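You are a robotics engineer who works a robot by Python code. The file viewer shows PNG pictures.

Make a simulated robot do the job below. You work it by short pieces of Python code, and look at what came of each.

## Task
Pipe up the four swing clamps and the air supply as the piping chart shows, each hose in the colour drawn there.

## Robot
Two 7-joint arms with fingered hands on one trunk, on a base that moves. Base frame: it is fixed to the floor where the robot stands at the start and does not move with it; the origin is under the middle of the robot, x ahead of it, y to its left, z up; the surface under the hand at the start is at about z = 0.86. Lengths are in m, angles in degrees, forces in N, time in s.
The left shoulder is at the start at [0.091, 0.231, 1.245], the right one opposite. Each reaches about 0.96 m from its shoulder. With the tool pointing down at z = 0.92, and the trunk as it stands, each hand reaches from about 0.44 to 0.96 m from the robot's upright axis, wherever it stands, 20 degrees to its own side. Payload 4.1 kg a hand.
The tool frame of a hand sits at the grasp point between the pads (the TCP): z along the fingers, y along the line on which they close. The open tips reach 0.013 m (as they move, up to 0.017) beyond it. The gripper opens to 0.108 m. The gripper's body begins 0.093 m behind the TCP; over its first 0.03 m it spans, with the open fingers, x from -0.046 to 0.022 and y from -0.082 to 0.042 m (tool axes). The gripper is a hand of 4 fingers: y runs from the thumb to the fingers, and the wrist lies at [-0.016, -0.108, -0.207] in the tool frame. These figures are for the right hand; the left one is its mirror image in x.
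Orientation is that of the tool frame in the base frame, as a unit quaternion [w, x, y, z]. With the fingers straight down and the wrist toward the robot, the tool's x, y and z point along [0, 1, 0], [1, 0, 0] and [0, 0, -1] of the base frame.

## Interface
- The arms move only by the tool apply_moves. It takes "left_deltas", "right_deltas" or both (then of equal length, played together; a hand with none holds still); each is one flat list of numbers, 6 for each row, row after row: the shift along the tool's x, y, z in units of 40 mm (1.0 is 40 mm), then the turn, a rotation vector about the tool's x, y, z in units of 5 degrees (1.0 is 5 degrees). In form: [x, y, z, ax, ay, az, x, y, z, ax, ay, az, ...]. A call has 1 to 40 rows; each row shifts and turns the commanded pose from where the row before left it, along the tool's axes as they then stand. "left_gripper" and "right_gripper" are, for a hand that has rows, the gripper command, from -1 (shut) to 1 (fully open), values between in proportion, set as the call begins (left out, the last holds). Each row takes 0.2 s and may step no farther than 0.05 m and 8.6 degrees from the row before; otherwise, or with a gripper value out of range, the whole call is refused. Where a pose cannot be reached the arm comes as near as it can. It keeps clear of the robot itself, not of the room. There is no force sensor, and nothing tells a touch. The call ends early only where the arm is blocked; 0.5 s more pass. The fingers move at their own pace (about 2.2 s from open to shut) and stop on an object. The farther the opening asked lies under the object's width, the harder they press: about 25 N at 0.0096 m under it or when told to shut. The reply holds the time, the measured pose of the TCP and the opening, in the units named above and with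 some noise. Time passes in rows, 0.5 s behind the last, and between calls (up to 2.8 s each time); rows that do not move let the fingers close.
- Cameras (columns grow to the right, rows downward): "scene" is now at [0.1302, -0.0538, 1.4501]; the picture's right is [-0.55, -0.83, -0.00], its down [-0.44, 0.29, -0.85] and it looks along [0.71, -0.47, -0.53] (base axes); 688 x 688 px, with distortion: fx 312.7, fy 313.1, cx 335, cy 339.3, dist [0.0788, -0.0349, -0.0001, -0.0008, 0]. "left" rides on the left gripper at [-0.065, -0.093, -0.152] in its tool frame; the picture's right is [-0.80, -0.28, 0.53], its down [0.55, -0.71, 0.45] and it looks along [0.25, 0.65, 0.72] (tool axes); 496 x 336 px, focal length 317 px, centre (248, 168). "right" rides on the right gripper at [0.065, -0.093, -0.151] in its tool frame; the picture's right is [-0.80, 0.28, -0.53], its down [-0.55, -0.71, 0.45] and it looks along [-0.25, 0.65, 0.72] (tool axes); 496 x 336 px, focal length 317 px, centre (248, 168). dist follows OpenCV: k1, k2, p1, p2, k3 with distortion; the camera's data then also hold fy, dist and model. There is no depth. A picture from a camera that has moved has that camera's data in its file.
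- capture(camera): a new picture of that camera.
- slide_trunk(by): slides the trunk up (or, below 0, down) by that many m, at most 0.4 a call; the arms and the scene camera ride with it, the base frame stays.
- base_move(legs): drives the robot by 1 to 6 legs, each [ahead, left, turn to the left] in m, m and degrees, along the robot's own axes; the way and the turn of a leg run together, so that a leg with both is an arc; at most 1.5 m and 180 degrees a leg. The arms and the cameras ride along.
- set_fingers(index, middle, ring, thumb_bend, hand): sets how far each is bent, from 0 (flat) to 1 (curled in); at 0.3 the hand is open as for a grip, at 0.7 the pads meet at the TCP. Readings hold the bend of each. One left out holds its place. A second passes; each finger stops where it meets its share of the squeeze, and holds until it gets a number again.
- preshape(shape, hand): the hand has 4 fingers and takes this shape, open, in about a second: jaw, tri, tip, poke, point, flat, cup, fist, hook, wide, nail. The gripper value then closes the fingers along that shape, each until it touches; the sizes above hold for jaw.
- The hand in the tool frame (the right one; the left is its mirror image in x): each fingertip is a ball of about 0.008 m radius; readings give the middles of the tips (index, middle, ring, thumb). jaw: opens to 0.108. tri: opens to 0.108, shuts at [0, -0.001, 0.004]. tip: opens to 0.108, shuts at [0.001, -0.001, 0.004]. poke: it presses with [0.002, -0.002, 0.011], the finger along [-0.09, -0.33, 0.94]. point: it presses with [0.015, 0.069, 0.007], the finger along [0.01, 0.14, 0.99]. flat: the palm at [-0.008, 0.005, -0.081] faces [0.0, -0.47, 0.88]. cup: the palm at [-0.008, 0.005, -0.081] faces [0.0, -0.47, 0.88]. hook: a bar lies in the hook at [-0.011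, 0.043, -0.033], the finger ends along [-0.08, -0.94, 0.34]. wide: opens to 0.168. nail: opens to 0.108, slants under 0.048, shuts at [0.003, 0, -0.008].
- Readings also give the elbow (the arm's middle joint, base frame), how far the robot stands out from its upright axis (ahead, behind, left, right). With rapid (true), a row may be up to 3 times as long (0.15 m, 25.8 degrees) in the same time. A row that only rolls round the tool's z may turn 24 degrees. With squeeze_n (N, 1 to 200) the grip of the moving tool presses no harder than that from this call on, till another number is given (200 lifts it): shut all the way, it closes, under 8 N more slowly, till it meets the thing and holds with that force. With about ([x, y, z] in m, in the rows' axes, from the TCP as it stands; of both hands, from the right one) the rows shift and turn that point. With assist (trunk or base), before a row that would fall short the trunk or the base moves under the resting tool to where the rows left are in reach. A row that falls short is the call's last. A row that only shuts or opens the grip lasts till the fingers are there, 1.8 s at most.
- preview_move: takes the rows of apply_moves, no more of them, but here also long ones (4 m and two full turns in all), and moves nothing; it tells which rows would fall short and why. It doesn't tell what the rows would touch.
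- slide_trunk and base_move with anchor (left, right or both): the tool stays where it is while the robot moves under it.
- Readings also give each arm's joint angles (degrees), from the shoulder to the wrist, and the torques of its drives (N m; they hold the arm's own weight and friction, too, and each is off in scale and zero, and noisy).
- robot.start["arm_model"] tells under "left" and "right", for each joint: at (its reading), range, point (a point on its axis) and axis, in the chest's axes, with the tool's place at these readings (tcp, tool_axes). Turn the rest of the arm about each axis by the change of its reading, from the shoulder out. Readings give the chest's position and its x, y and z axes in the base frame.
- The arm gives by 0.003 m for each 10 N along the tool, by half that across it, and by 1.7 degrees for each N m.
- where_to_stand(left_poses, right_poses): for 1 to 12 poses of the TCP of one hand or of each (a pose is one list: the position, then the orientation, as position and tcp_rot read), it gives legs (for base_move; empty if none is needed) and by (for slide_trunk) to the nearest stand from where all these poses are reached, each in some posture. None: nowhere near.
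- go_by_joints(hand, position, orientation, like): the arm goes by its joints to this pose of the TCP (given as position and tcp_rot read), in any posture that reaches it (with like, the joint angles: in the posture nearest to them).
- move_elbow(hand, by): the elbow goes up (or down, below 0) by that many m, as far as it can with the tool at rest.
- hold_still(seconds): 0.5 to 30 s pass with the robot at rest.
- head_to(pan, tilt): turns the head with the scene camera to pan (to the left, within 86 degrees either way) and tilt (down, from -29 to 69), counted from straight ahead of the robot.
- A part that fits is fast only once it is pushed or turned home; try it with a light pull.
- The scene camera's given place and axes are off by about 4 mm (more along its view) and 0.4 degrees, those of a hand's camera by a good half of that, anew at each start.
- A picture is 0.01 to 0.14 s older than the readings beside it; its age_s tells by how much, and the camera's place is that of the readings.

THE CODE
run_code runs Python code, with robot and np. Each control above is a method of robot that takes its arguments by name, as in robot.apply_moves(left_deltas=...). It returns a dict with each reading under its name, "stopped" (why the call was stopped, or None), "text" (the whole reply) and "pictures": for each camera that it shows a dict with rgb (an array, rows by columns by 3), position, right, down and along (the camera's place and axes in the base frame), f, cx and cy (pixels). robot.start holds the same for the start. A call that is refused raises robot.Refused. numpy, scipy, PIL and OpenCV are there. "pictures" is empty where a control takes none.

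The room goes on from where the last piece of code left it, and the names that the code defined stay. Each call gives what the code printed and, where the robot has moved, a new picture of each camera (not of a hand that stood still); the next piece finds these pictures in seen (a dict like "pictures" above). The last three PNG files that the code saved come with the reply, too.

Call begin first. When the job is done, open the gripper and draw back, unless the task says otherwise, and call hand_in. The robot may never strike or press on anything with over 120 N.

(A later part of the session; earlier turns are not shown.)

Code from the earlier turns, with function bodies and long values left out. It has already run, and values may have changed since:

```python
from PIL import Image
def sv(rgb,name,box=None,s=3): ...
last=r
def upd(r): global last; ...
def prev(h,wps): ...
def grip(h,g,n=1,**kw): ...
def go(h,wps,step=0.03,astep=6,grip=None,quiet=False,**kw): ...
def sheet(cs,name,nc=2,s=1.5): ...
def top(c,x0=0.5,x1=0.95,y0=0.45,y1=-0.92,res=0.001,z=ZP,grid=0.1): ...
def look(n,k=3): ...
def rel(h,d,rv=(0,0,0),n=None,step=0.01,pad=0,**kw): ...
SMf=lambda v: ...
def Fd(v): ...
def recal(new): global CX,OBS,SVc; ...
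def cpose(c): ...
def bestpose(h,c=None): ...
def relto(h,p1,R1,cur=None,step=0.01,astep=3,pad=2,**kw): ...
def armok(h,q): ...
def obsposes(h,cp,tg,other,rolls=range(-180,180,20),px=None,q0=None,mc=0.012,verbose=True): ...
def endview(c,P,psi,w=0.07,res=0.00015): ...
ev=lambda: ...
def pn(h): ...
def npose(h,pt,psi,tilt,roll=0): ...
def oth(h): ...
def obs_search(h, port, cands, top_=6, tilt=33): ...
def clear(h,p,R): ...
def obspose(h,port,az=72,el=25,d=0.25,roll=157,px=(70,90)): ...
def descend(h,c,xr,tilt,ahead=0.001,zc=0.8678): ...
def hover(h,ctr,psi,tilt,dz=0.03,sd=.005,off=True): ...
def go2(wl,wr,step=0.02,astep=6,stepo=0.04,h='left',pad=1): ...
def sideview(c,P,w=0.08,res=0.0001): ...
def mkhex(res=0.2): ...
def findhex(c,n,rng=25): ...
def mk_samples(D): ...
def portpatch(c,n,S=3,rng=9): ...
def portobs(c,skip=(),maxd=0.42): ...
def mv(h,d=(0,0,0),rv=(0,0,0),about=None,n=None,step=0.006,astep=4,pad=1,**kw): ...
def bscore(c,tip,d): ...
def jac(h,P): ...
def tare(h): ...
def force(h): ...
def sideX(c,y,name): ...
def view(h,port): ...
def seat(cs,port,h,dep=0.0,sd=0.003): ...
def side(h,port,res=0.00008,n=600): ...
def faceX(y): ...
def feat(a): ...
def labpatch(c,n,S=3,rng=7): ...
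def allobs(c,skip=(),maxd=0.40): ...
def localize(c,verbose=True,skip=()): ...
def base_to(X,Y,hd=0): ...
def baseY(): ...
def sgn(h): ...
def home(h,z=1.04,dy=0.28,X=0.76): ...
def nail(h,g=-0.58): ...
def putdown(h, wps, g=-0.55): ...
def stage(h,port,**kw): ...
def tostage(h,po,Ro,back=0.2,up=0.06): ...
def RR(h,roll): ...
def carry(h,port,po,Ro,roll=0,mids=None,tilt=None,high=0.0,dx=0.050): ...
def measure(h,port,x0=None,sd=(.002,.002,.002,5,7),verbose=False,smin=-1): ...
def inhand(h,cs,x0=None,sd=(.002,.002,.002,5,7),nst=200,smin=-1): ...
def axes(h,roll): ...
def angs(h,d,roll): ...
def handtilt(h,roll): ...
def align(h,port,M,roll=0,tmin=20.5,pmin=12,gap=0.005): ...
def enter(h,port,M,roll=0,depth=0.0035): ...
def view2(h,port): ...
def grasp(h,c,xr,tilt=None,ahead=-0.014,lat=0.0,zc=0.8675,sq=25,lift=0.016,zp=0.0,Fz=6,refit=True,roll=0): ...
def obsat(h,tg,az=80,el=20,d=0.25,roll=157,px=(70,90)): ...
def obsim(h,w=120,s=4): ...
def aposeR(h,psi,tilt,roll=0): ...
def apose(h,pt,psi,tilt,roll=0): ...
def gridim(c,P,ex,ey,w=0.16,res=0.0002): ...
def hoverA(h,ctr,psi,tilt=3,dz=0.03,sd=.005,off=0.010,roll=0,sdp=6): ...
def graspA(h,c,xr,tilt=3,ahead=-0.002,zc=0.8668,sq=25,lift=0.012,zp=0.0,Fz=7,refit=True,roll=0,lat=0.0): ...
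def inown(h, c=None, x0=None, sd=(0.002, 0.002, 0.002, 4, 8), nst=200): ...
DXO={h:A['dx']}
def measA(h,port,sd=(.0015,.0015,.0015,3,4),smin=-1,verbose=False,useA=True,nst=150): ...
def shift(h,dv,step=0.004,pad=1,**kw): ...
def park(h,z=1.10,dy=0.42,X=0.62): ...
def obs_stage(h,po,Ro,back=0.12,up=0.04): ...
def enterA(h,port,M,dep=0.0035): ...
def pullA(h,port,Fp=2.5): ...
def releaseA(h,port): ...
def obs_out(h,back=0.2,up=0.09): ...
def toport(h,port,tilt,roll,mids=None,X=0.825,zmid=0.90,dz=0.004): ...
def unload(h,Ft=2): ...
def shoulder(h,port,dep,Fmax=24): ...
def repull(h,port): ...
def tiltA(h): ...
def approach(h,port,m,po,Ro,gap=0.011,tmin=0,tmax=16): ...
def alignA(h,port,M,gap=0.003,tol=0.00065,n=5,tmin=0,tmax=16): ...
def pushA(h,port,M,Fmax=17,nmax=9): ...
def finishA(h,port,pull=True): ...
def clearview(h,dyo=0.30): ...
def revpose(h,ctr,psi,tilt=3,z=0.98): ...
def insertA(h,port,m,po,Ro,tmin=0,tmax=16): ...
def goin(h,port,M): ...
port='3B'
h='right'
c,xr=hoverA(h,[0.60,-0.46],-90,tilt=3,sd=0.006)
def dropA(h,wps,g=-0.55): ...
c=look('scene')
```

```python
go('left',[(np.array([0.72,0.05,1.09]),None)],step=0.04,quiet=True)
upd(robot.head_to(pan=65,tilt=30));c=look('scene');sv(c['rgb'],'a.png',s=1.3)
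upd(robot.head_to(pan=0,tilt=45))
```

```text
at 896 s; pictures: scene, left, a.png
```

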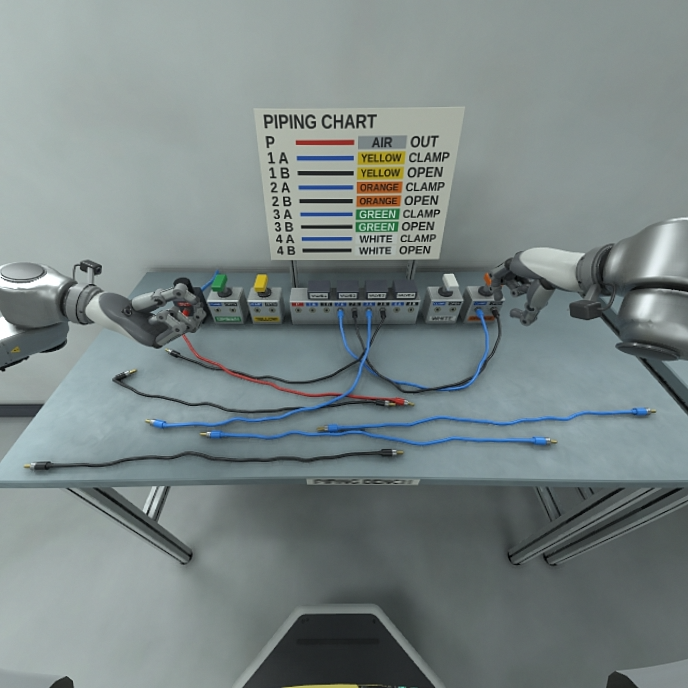

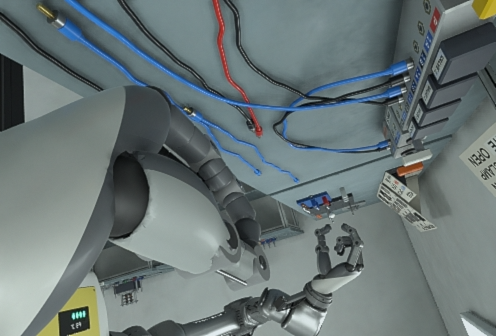

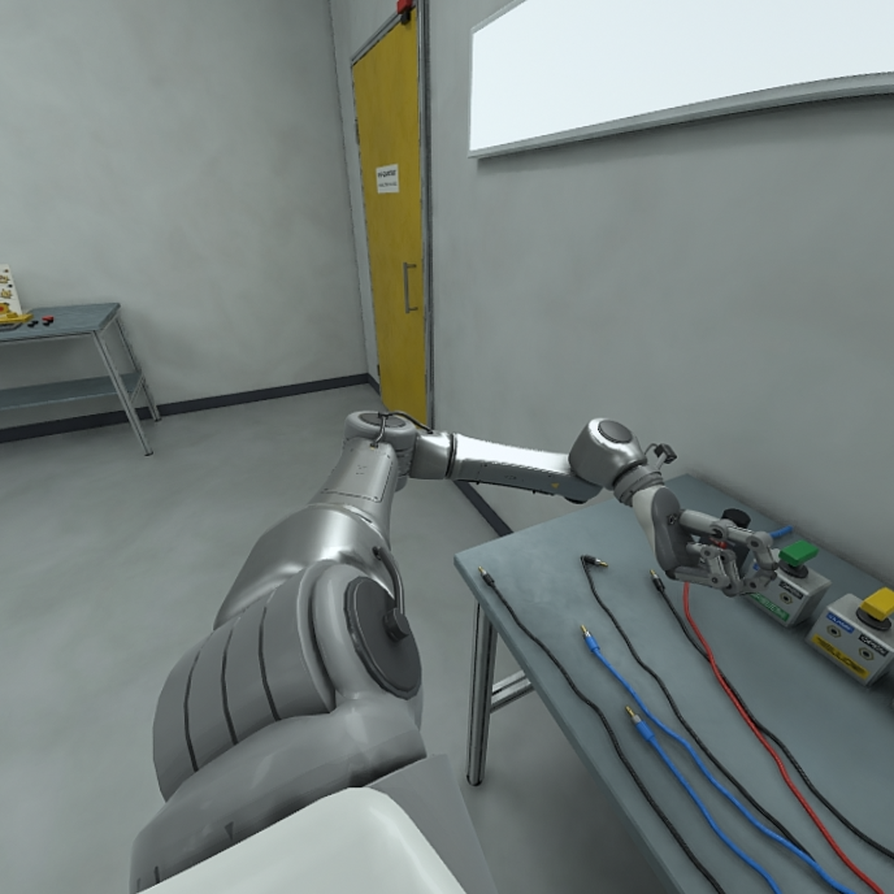

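```python
base_to(0.15,0.22)
h='right';port='GO';nail(h)
go('left',[(np.array([0.72,0.50,1.09]),None)],step=0.04,quiet=True)
c,xr=hoverA(h,[0.806,0.203],55,tilt=9,sd=0.006,dz=0.045)
po,Ro=stage(h,port)
if c is not None: print(prev(h,[apose(h,[0.806,0.203,0.87],55,9),apose(h,[0.79,0.17,0.935],35,10,7),apose(h,[0.81,0.09,0.935],8,12,14),apose(h,[0.825,0.083,0.915],0,13,20),apose(h,[0.90,0.083,0.911],0,13,20)])['text'])
```

```text
base [0.1533 0.2209] 0.7
right w 0.0231 [0.002, 0.0192, -0.0075] [0.0006, -0.0195, -0.0091] [0.7, 0.93, 0.95, 0.29]
right p [0.7974 0.2058 0.9027] x [0.564 0.811 0.154] y [ 0.821 -0.571  0.002] z [ 0.089  0.125 -0.988] w 0.0231 q [64.2, 28.8, -75.4, 107.3, 32.4, -102.2, 124.3] elb [ 0.591 -0.106  1.092]
[ 0.8075  0.2028  0.868  61.3878  0.    ] [np.float64(0.39)]
obs [0.772  0.1329 0.9753] [0.025 0.097 0.254] (np.float64(0.0), array([ 46.,  32., -57.,  79., -54.,  41., -65.]), np.float64(55.0)) 0.08
every row is in reach
right fingertips at the last pose, as now bent (base frame): [[0.863, -0.259, 0.904], [0.846, -0.244, 0.949], [0.829, -0.235, 0.955], [0.874, -0.224, 0.918]]
at 905 s; pictures: scene, right, left, a.png
```

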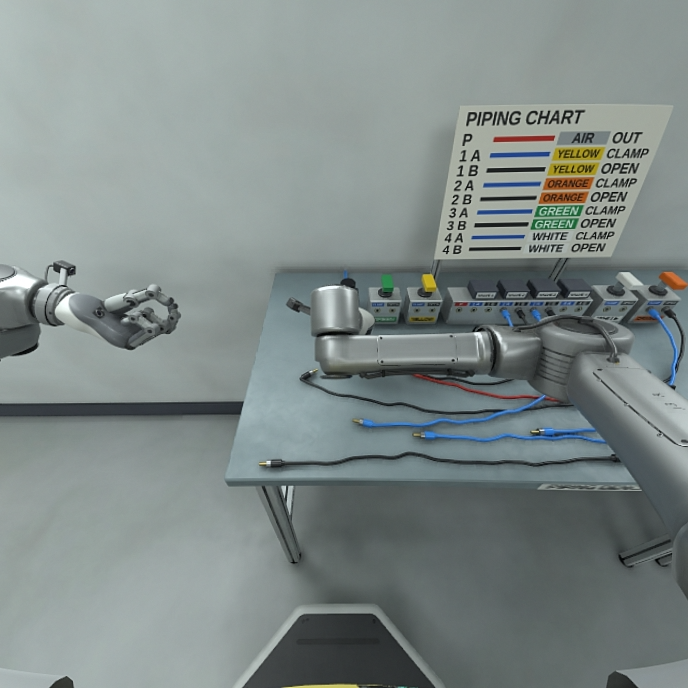

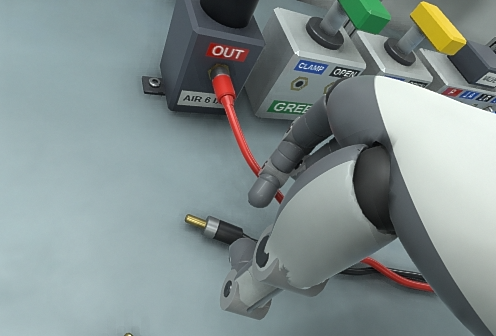

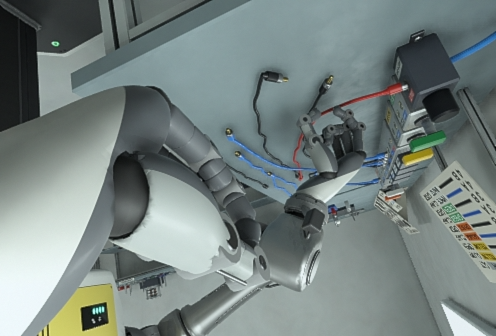

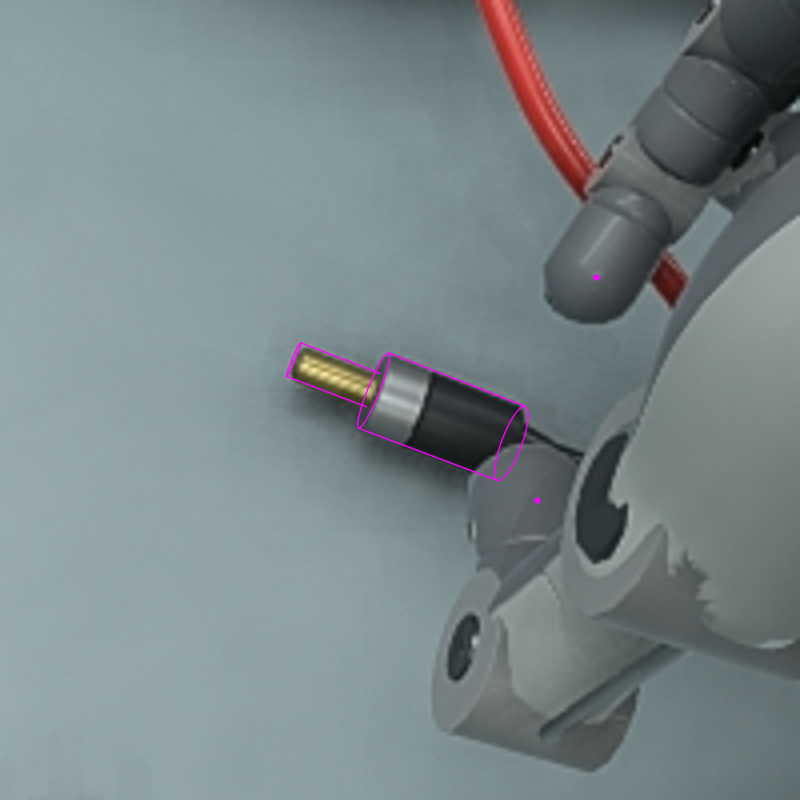

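```python
ims=graspA(h,c,xr,tilt=9,sq=16,lift=0.015,ahead=-0.0025,Fz=8)
sheet(ims,'a.png',4,1)
m=inown(h)
if last[h+'_grip_width']>0.008: m=toport(h,port,12,20,mids=[(0.795,0.198,0.93,55),(0.80,0.14,0.94,25),(0.82,0.09,0.93,5)],dz=0.006)
```

```text
refit [-0.4 -0.1  0. ] [np.float64(0.41)]
F [ 0.7  0.4 -5.4] [0.8051 0.1975 0.8691]
F [ 0.4  0.7 -7.6] [0.8049 0.1974 0.869 ]
F [  0.9   0.8 -10.2] [0.8053 0.1969 0.8688]
right w 0.0132 [0.0031, 0.013, -0.0081] [0.0023, -0.0139, -0.0103] [0.72, 0.96, 0.98, 0.3]
[0.8059 0.1981 0.8597] idx [0.8176 0.1937 0.8695] th [0.7963 0.2056 0.87  ] w 0.0113 [0.0033, 0.0124, -0.0094] [0.0035, -0.012, -0.0099] [16.4  4.6  5.   1.4  0.2 -0.2 -0.4]
[0.8059 0.1964 0.8685] idx [0.8189 0.1916 0.8768] th [0.7956 0.2027 0.878 ] w 0.009 [0.0034, 0.0137, -0.0079] [0.0021, -0.012, -0.0093] [22.7  5.7  8.8  1.3 -1.4 -0.3 -0.2]
t 912.8 w 0.0090 psi 65.0 pit -1.8 [0.41] s 0.0346 axis off(tool) [-0.2 -0.1  1.2] rel pitch -11.1 yaw -3.8
right p [0.8252 0.0863 0.9098] x [ 0.978 -0.07   0.196] y [ 0.001 -0.938 -0.345] z [ 0.208  0.338 -0.918] w 0.0081 q [64.7, 40.4, -67.3, 103.7, 60.0, -103.4, 167.9] elb [ 0.581 -0.173  1.128]
right [('GC', 0.94, 0.6), ('GO', 0.95, 0.4), ('YC', 0.94, 0.2), ('YO', 0.91, 0.1), ('LGC', 0.92, 0.2), ('LGO', 0.92, 0.2), ('LYC', 0.88, 0.3), ('NGl', 0.95, 0.2), ('NGr', 0.95, 0.2), ('NYl', 0.9, 0.2), ('NYr', 0.88, 0.4)] [-1.3 -2.3 -1.  -4.2 -0.5  0.1]
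t 915.9 w 0.0081 psi 2.2 pit 2.8 [0.46] s 0.0349 axis off(tool) [-0.2 -0.   1.1] rel pitch -10.0 yaw -3.0
at 916 s; pictures: scene, right, a.png, b.png
```

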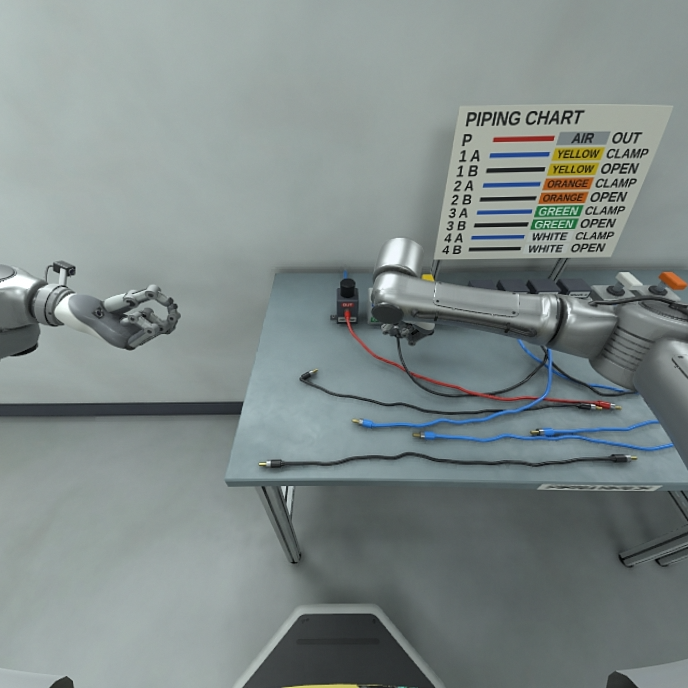

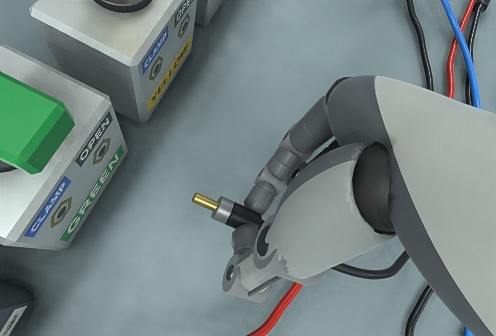

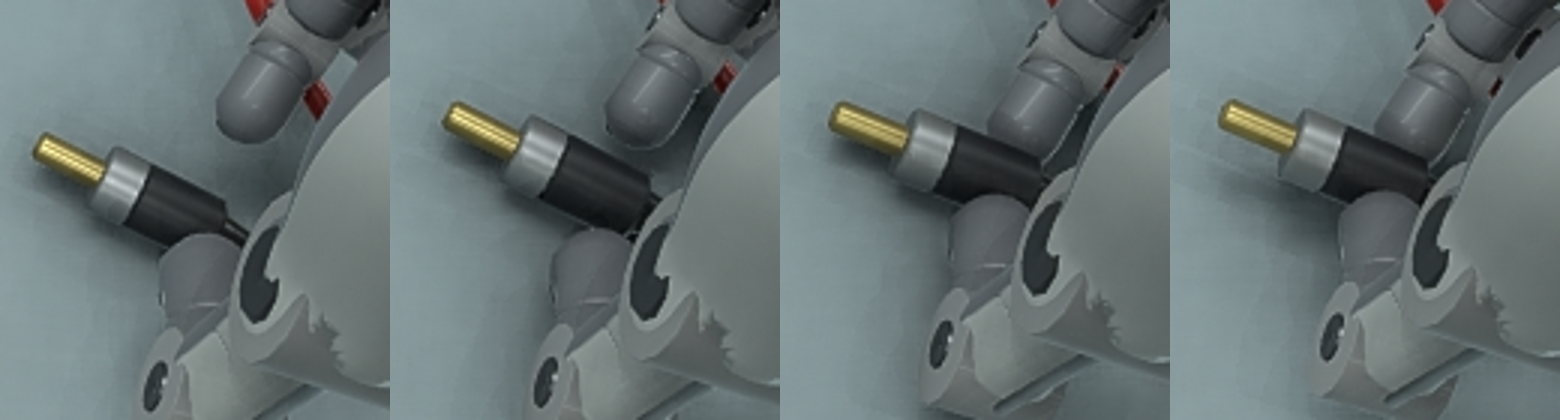

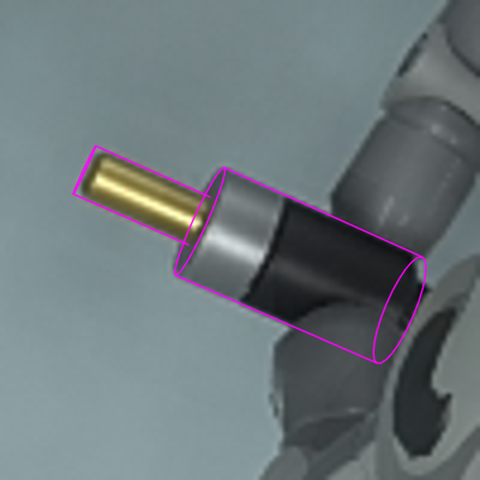

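```python
grip(h,-1,1,squeeze_n=12)
M=insertA(h,port,m,po,Ro,tmin=12)
```

```text
right w 0.0086 [0.0027, 0.0127, -0.0073] [0.0021, -0.012, -0.0093] [0.72, 1.0, 1.0, 0.28]
t 921.0 w 0.0088 ERR [-9.6  1.   0.9] psi 2.2 pit 6.1 [0.38 0.34] s 0.0344 off [-0.3  1.   2.7] rel p -8.3 y -5.5 lm 9
t 921.9 w 0.0088 ERR [-6.3  0.5 -0.2] psi 0.4 pit 5.1 [0.4  0.34] s 0.0344 off [-0.4  1.2  3.1] rel p -9.1 y -5.2 lm 9
t 922.8 w 0.0088 ERR [-5.3  0.2 -0.3] psi -0.0 pit 4.2 [0.34 0.39] s 0.0336 off [-0.3  0.4  2. ] rel p -9.8 y -4.7 lm 9
t 923.7 w 0.0088 ERR [-3.3 -0.3 -0.7] psi 0.2 pit 3.2 [0.35 0.36] s 0.0345 off [-0.4  0.6  2.1] rel p -10.9 y -4.4 lm 9
t 924.6 w 0.0088 ERR [-3.6 -0.6  0. ] psi -0.3 pit 2.7 [0.35 0.38] s 0.0346 off [-0.3  0.2  1.8] rel p -11.2 y -3.8 lm 9
tilt 11.9
enter F [ 0.2  0.2 -0.4] [7.5 0.8 1. ]
t 925.9 w 0.0089 ERR [ 3.6 -1.2 -1. ] psi -1.2 pit 1.2 [0.23 0.31] s 0.0348 off [-0.4  0.7  2.2] rel p -12.2 y -2.4 lm 6
 push F [ 5.3  0.3 -0.1] to go 7.2 [-1.  1.] 0.0082
 push F [ 6.7 -0.3 -0.3] to go 4.4 [-0.4  0.5] 0.0075
 push F [9.4 0.5 0.2] to go 2.4 [-2.1  0.3] 0.0074
 push F [10.7  0.3 -0.5] to go -0.9 [0.1 1.1] 0.0075
 push F [12.3  0.5 -0.4] to go -2.2 [-0.8  0.4] 0.0079
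 push F [16.5  1.  -0.7] to go -3.6 [-0.3  0.8] 0.008
at 931 s; pictures: scene, right, left, a.png, b.png
```

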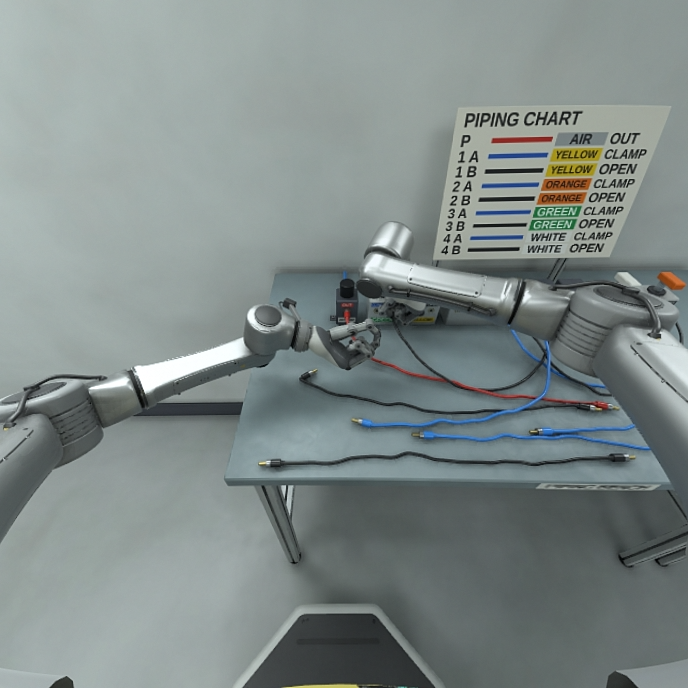

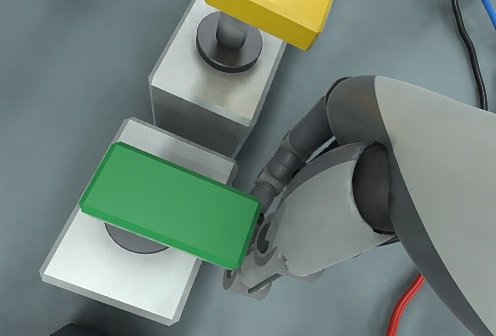

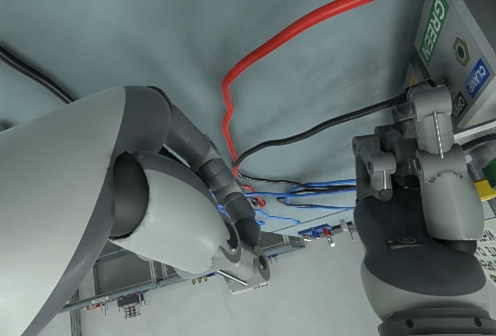

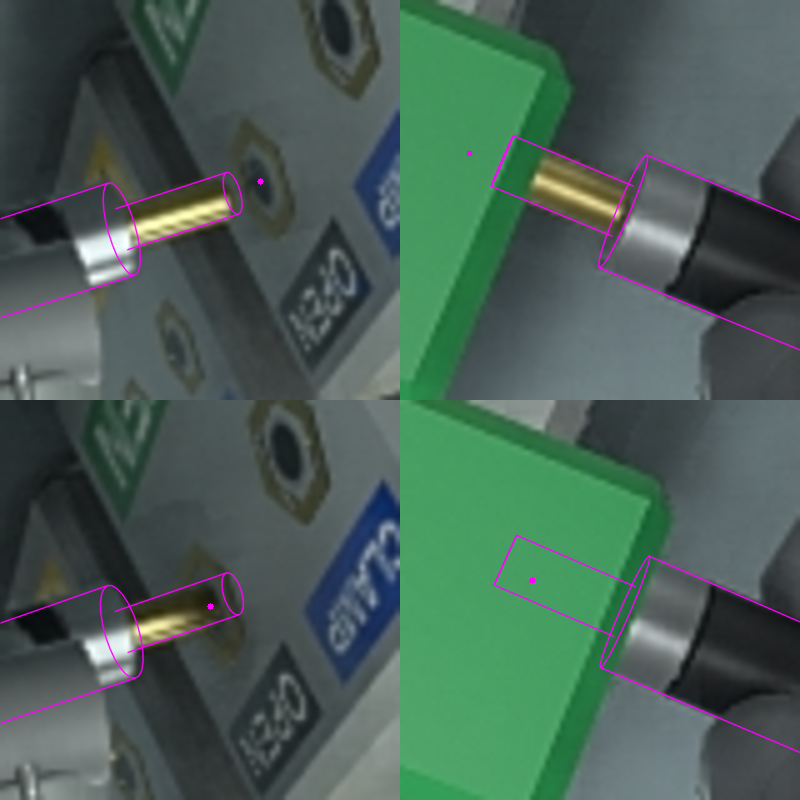

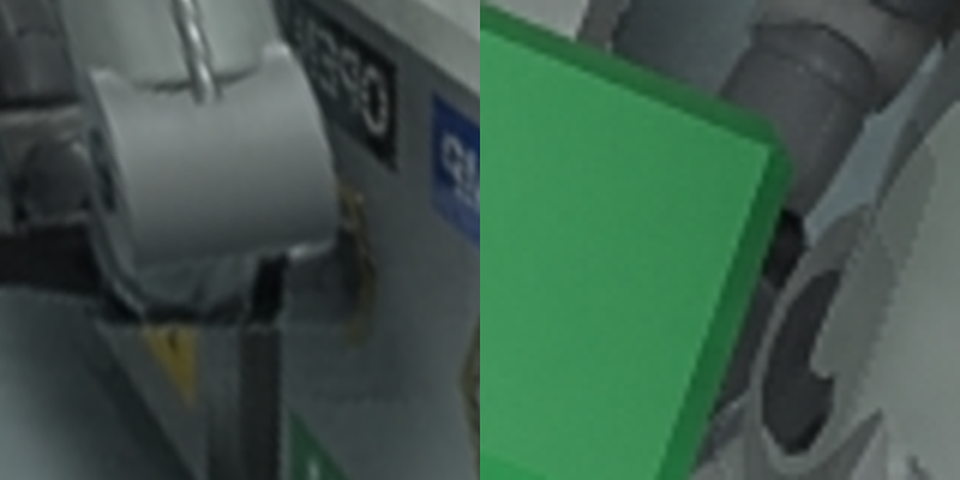

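```python
finishA(h,port);c=clearview(h,dyo=0.2)
```

```text
pull F [ 6.8 -0.9 -0.4] [-0.5 -0.1 -0.1]
 pull F [ 2.1  0.2 -0.4] [-1.3 -0.7  0.1]
 pull F [-3.1 -0.6 -2.3] [-2.5 -1.3 -1. ]
held True
right w 0.0215 [0.0013, 0.0176, -0.0072] [0.0002, -0.0188, -0.0091] [0.71, 0.94, 0.96, 0.3]
gap -0.3 mm psi -0.3 pit 0.6 [0.32] [-16.9   0.1  -0.4]
right p [ 0.719  -0.14    1.0803] x [-0.41   0.906 -0.108] y [0.876 0.424 0.231] z [ 0.255 -0.    -0.967] w 0.0215 q [16.3, 92.0, -17.3, 134.7, 57.4, -45.2, 36.7] elb [ 0.294 -0.395  1.238]
at 945 s; pictures: scene, right, left, a.png, b.png
```

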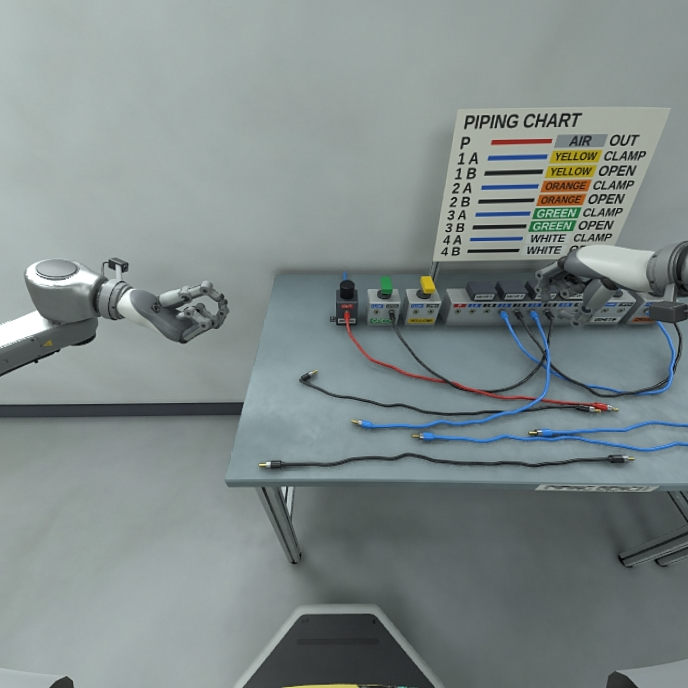

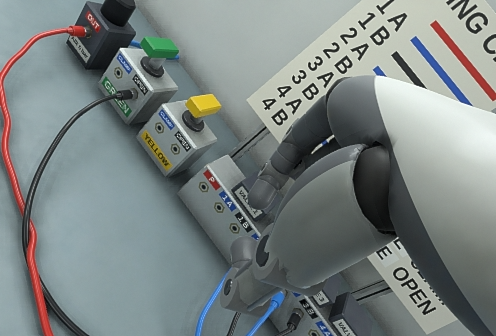

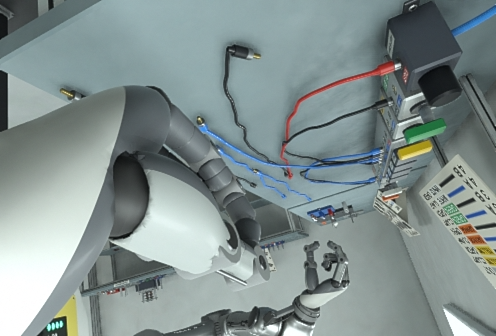

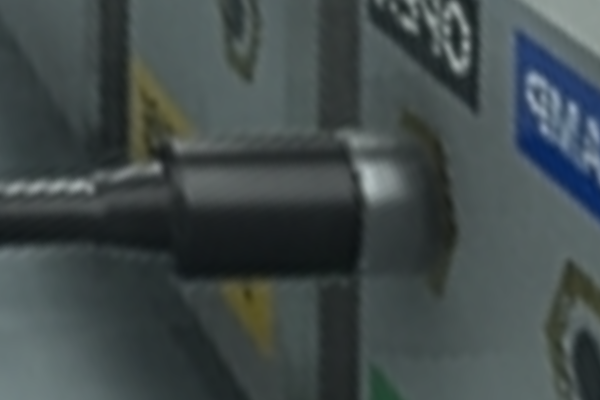

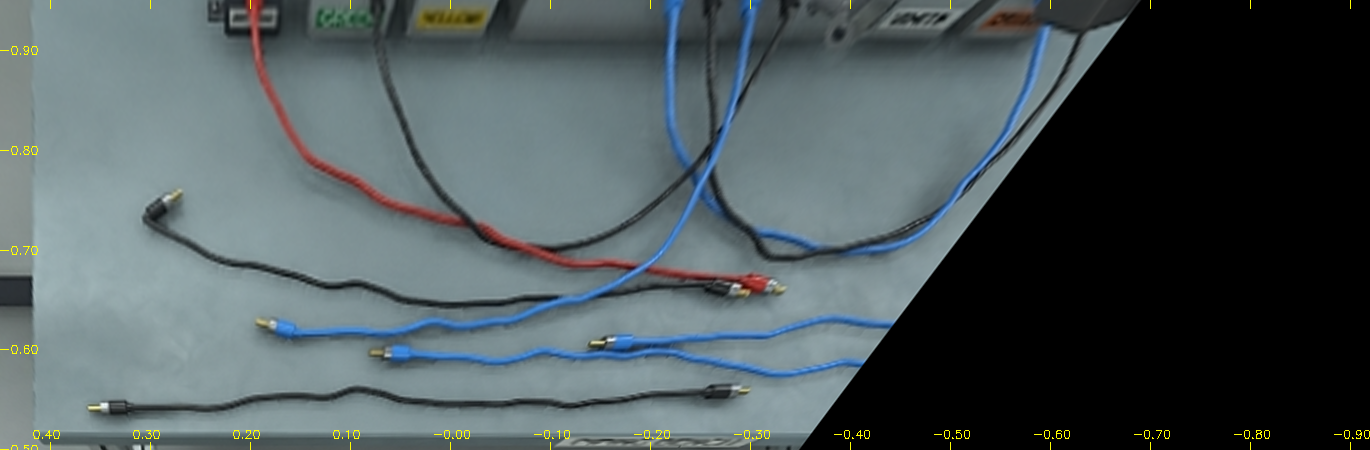

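```python
base_to(0.15,0.02)
h='left';port='GC'
revpose(h,[0.62,0.163],75,tilt=8);nail(h)
c,xr=hoverA(h,[0.62,0.163],75,tilt=8,sd=0.006)
po,Ro=stage(h,port)
if c is not None: print(prev(h,[apose(h,[0.62,0.163,0.87],75,8),apose(h,[0.70,0.15,0.93],55,9,7),apose(h,[0.79,0.125,0.945],15,11,14),apose(h,[0.835,0.121,0.925],0,12,20),apose(h,[0.90,0.121,0.911],0,13,20)])['text'])
```

```text
base [0.1477 0.0245] 0.3
(np.float64(0.0), array([  98.,   41., -109.,   92.,  -54.,   90.,   44.]), np.float64(25.0), array([0.6 , 0.37, 1.32])) (np.float64(0.0), array([  85.,   35., -108.,   84.,  -63.,   87.,   43.]), np.float64(28.0), array([0.61, 0.36, 1.23]))
left p [0.6195 0.1623 0.9728] x [-0.255 -0.957 -0.138] y [-0.966  0.258 -0.001] z [ 0.037  0.133 -0.99 ] w 0.0 q [97.0, 41.6, -107.9, 92.7, -54.5, 90.5, 44.7] elb [0.598 0.374 1.32 ]
left w 0.0236 [-0.0023, 0.0196, -0.0086] [0.0002, -0.0205, -0.0089] [0.7, 0.93, 0.95, 0.3]
left p [0.6301 0.158  0.8914] x [-0.255 -0.957 -0.137] y [-0.966  0.258  0.001] z [ 0.034  0.133 -0.991] w 0.0236 q [90.9, 36.3, -111.1, 85.8, -57.8, 86.0, 41.7] elb [0.61  0.353 1.268]
[ 0.6234  0.1636  0.868  74.0649  0.    ] [np.float64(0.34)]
obs [0.7752 0.0667 0.9741] [0.023 0.049 0.131] (np.float64(0.0), array([ 43.,  37., -54.,  80., -51.,  45., -70.]), np.float64(60.0)) 0.084
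every row is in reach
left fingertips at the last pose, as now bent (base frame): [[0.89, -0.189, 0.901], [0.868, -0.191, 0.947], [0.849, -0.184, 0.951], [0.875, -0.223, 0.915]]
at 954 s; pictures: scene, right, left, a.png
```

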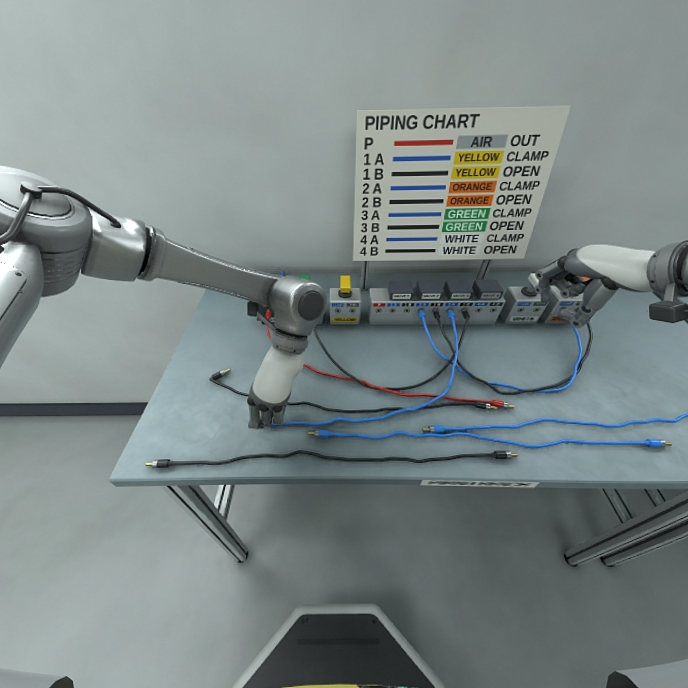

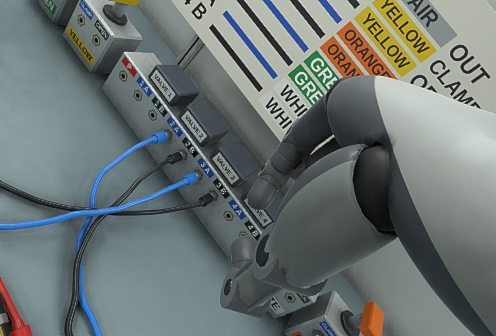

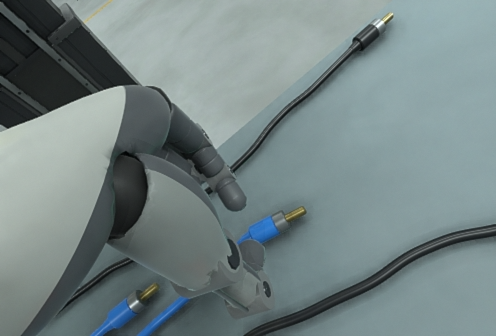

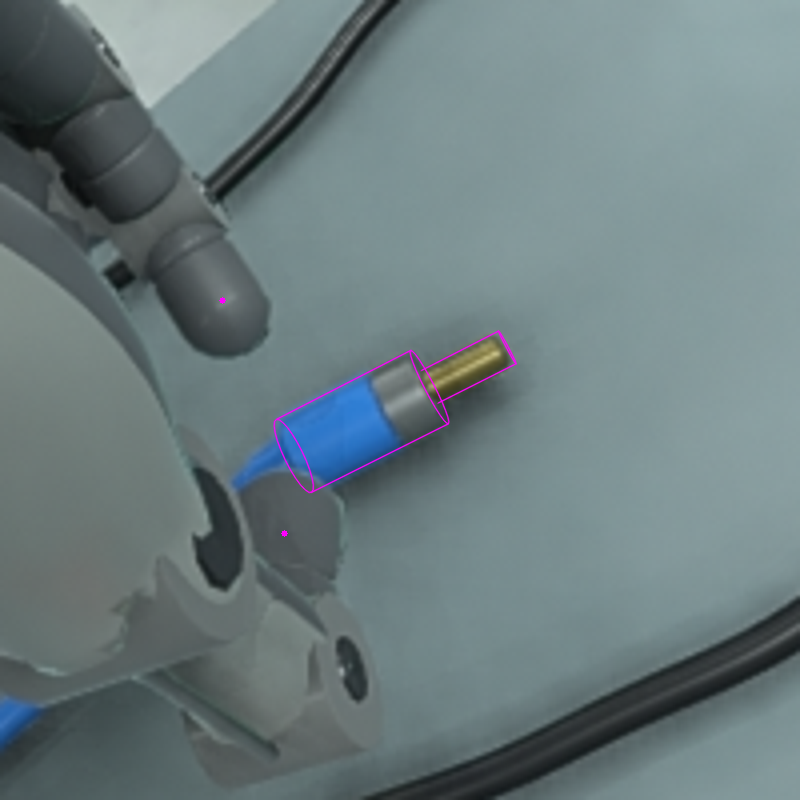

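```python
obs_stage(h,po,Ro,back=0.30,up=0.09)
c=look(h)
ims=graspA(h,c,xr,tilt=8,sq=15,lift=0.015,ahead=-0.002,Fz=8)
sheet(ims,'a.png',4,1)
m=inown(h)
if last[h+'_grip_width']>0.008: m=toport(h,port,12,20,mids=[(0.68,0.15,0.925,55),(0.79,0.125,0.945,15)],X=0.835,dz=0.014)
```

```text
right p [ 0.7647 -0.234   1.0649] x [ 0.969 -0.089 -0.23 ] y [-0.186  0.35  -0.918] z [0.162 0.932 0.323] w 0.0215 q [36.3, 68.1, -46.6, 80.4, -27.1, 69.8, -84.0] elb [ 0.406 -0.541  1.125]
right w 0.0001 [0.0039, 0.0051, -0.007] [0.0024, -0.008, -0.008] [0.74, 0.95, 0.97, 0.28]
refit [0.9 0.1 0. ] [np.float64(0.34)]
F [ 0.8 -0.3 -6.1] [0.618  0.1603 0.8683]
F [  0.5   0.6 -11.4] [0.6193 0.1605 0.8676]
left w 0.0144 [-0.0033, 0.0136, -0.0093] [-0.0013, -0.0134, -0.0101] [0.72, 0.96, 0.97, 0.31]
[0.6181 0.1622 0.8585] idx [0.6059 0.1665 0.8674] th [0.6302 0.1594 0.8688] w 0.0133 [-0.0021, 0.0129, -0.0087] [-0.002, -0.0124, -0.0101] [19.8  5.   5.3 -0.7  0.1  0.5  0.1]
[0.6189 0.162  0.8721] idx [0.6068 0.1672 0.88  ] th [0.6314 0.159  0.8809] w 0.011 [-0.0029, 0.0131, -0.0076] [-0.0018, -0.0128, -0.0087] [21.8  5.2  6.6 -0.6  0.8  1.2  0.2]
t 968.9 w 0.0110 psi 74.1 pit -2.5 [0.36] s 0.0337 axis off(tool) [-0.1  0.3 -0.7] rel pitch -10.5 yaw -0.2
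left p [0.833  0.1186 0.9153] x [-0.978 -0.067 -0.196] y [ 0.005  0.94  -0.342] z [ 0.207 -0.336 -0.919] w 0.0091 q [96.5, 34.8, -107.3, 74.7, -88.6, 71.6, -25.8] elb [0.611 0.33  1.304]
left [('GC', 0.92, 0.2), ('LAIR', 0.87, 0.4), ('LGC', 0.88, 0.3), ('LGO', 0.89, 0.2), ('NGl', 0.9, 0.2)] [ 0.  -1.7  0.9  0.8 -0.7  0.7]
t 974.0 w 0.0091 psi -0.5 pit 1.6 [0.41] s 0.0335 axis off(tool) [-0.   0.2 -0.2] rel pitch -10.7 yaw -0.9
at 975 s; pictures: scene, right, left, a.png, b.png
```

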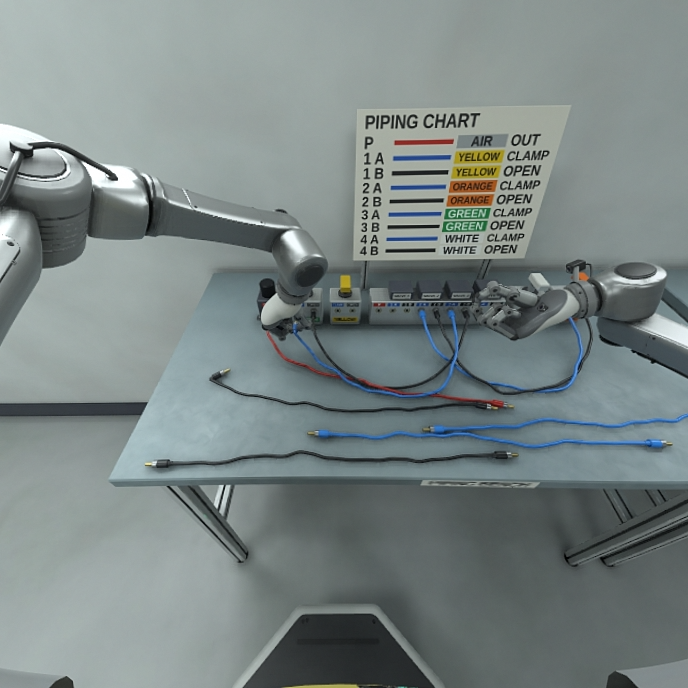

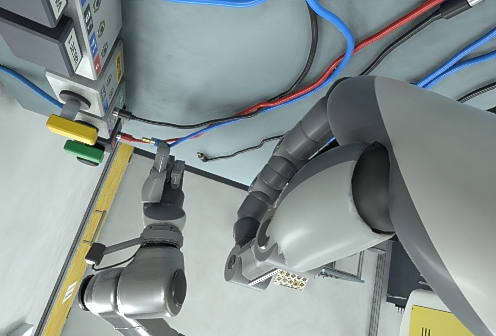

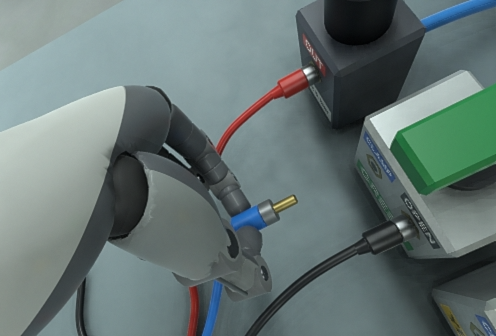

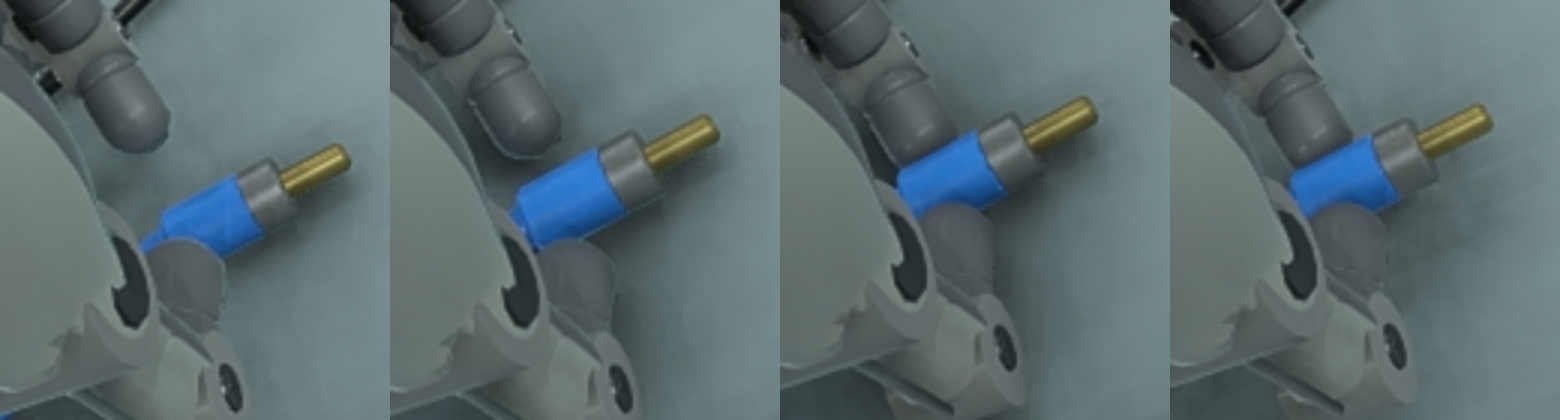

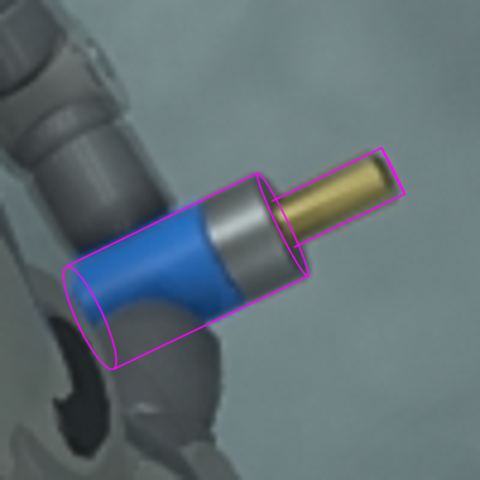

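```python
def relocal(h):
    A=localize(look(h,2));DXO[h]=A.get('dx',np.zeros(6));return inown(h,A,nst=60)
m=relocal(h)
M=insertA(h,port,m,po,Ro,tmin=12)
```

```text
left [('GC', 0.91, 0.1), ('LAIR', 0.87, 0.4), ('LGC', 0.87, 0.5), ('LGO', 0.88, 0.2), ('NGl', 0.89, 0.1)] [ 0.1 -1.5  0.8  1.2 -0.9  0.6]
t 974.0 w 0.0091 psi 0.9 pit -0.0 [0.44] s 0.0334 axis off(tool) [-0.1  0.1 -0.3] rel pitch -11.8 yaw 0.9
t 981.8 w 0.0094 ERR [-10.6   0.3  -0.7] psi -0.4 pit 2.6 [0.38 0.46] s 0.0332 off [0.3 1.1 1.7] rel p -9.8 y -0.3 lm 2
t 985.7 w 0.0087 ERR [-3.4 -0.4  0.5] psi -0.6 pit 3.5 [0.26 0.45] s 0.0338 off [0.1 0.1 0.8] rel p -8.9 y -0.8 lm 2
tilt 11.8
enter F [ 1.9 -1.   1. ] [ 5.9  1.3 -0.6]
t 989.9 w 0.0096 ERR [3.6 0.  0.2] psi 0.3 pit 0.4 [0.24 0.42] s 0.0333 off [0.2 0.4 0.8] rel p -11.8 y 1.2 lm 2
 push F [ 3.6 -2.   1.5] to go 7.8 [1.5 2.3] 0.009
 push F [ 6.6 -2.2  1. ] to go 5.8 [0.9 1.8] 0.009
 push F [10.  -1.4  1.2] to go 3.5 [0.8 2. ] 0.0091
 push F [14.2 -1.7  0. ] to go 3.4 [0.7 2.5] 0.0091
 push F [11. -2.  1.] to go -0.6 [0.  1.7] 0.009
 push F [16.2 -2.7  2.4] to go -0.9 [0.1 2.7] 0.0091
at 999 s; pictures: scene, right, left, a.png, b.png
```

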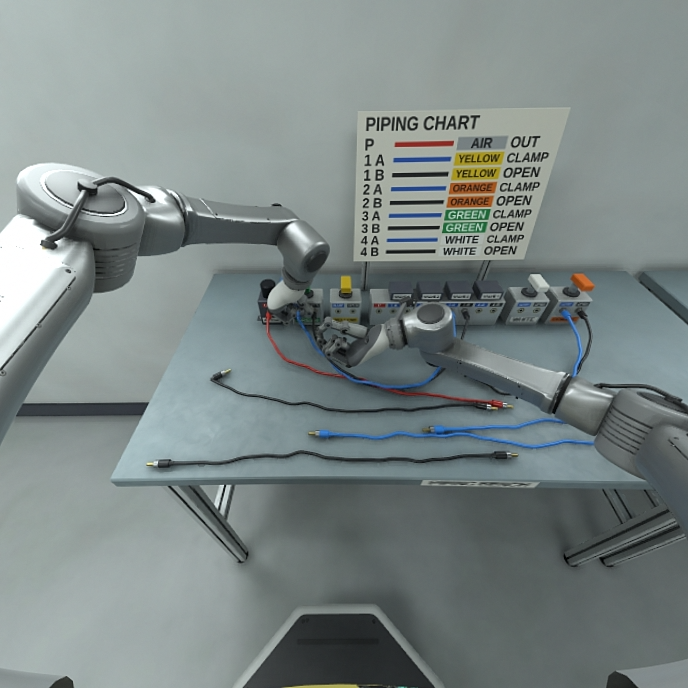

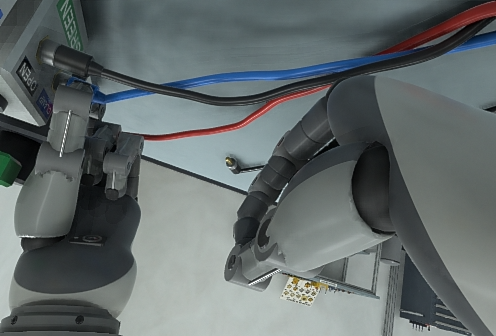

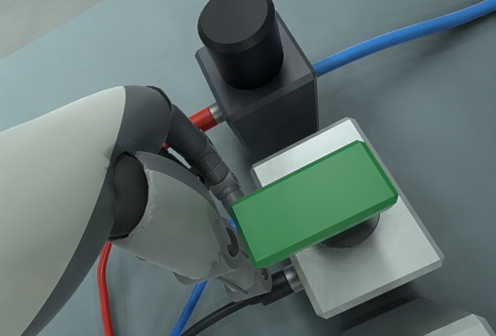

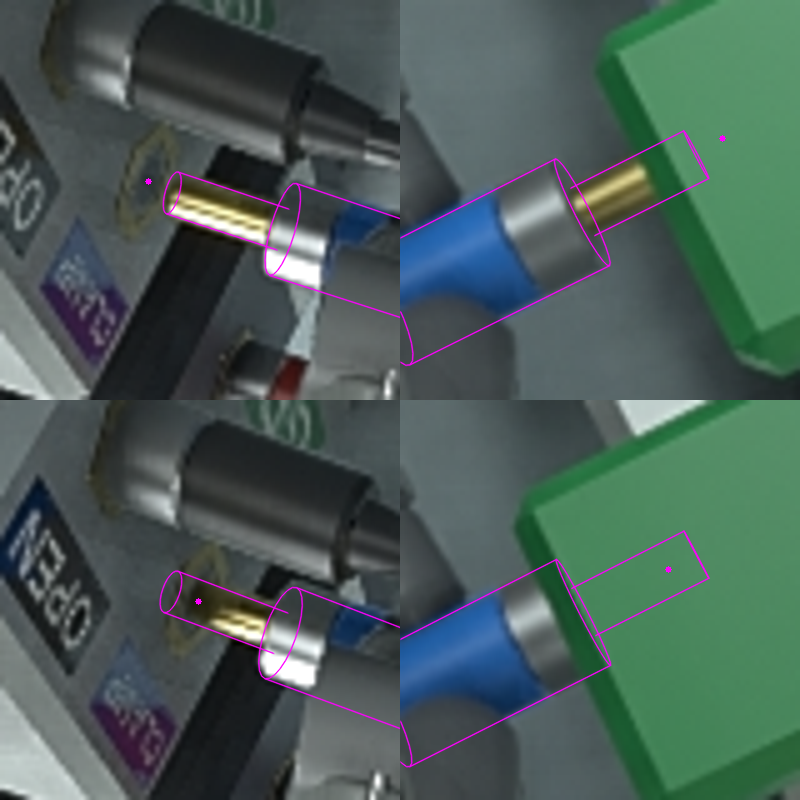

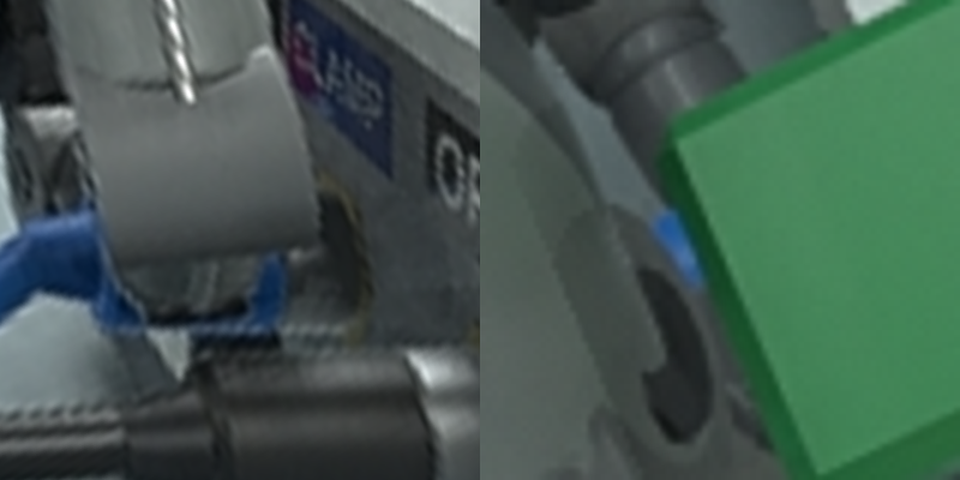

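```python
finishA(h,port);c=clearview(h,dyo=0.3)
```

```text
pull F [ 7.2 -2.   1.3] [-0.1  0.1  0. ]
 pull F [ 2.1 -1.4  1.3] [-0.5  0.1 -0.1]
 pull F [-3.4 -1.4  0.5] [-0.9  0.2 -0.1]
held True
left w 0.0192 [-0.0018, 0.0179, -0.0073] [-0.0007, -0.0175, -0.0092] [0.71, 0.95, 0.97, 0.3]
gap -0.8 mm psi 0.8 pit 1.3 [0.43] [-16.4   0.    0.1]
left p [0.7196 0.3849 1.08  ] x [0.412 0.904 0.11 ] y [ 0.873 -0.427  0.236] z [ 0.261 -0.002 -0.965] w 0.0184 q [19.6, 89.5, -19.2, 133.8, 57.8, -46.8, 34.9] elb [0.29  0.638 1.228]
at 1020 s; pictures: scene, right, left, a.png, b.png
```

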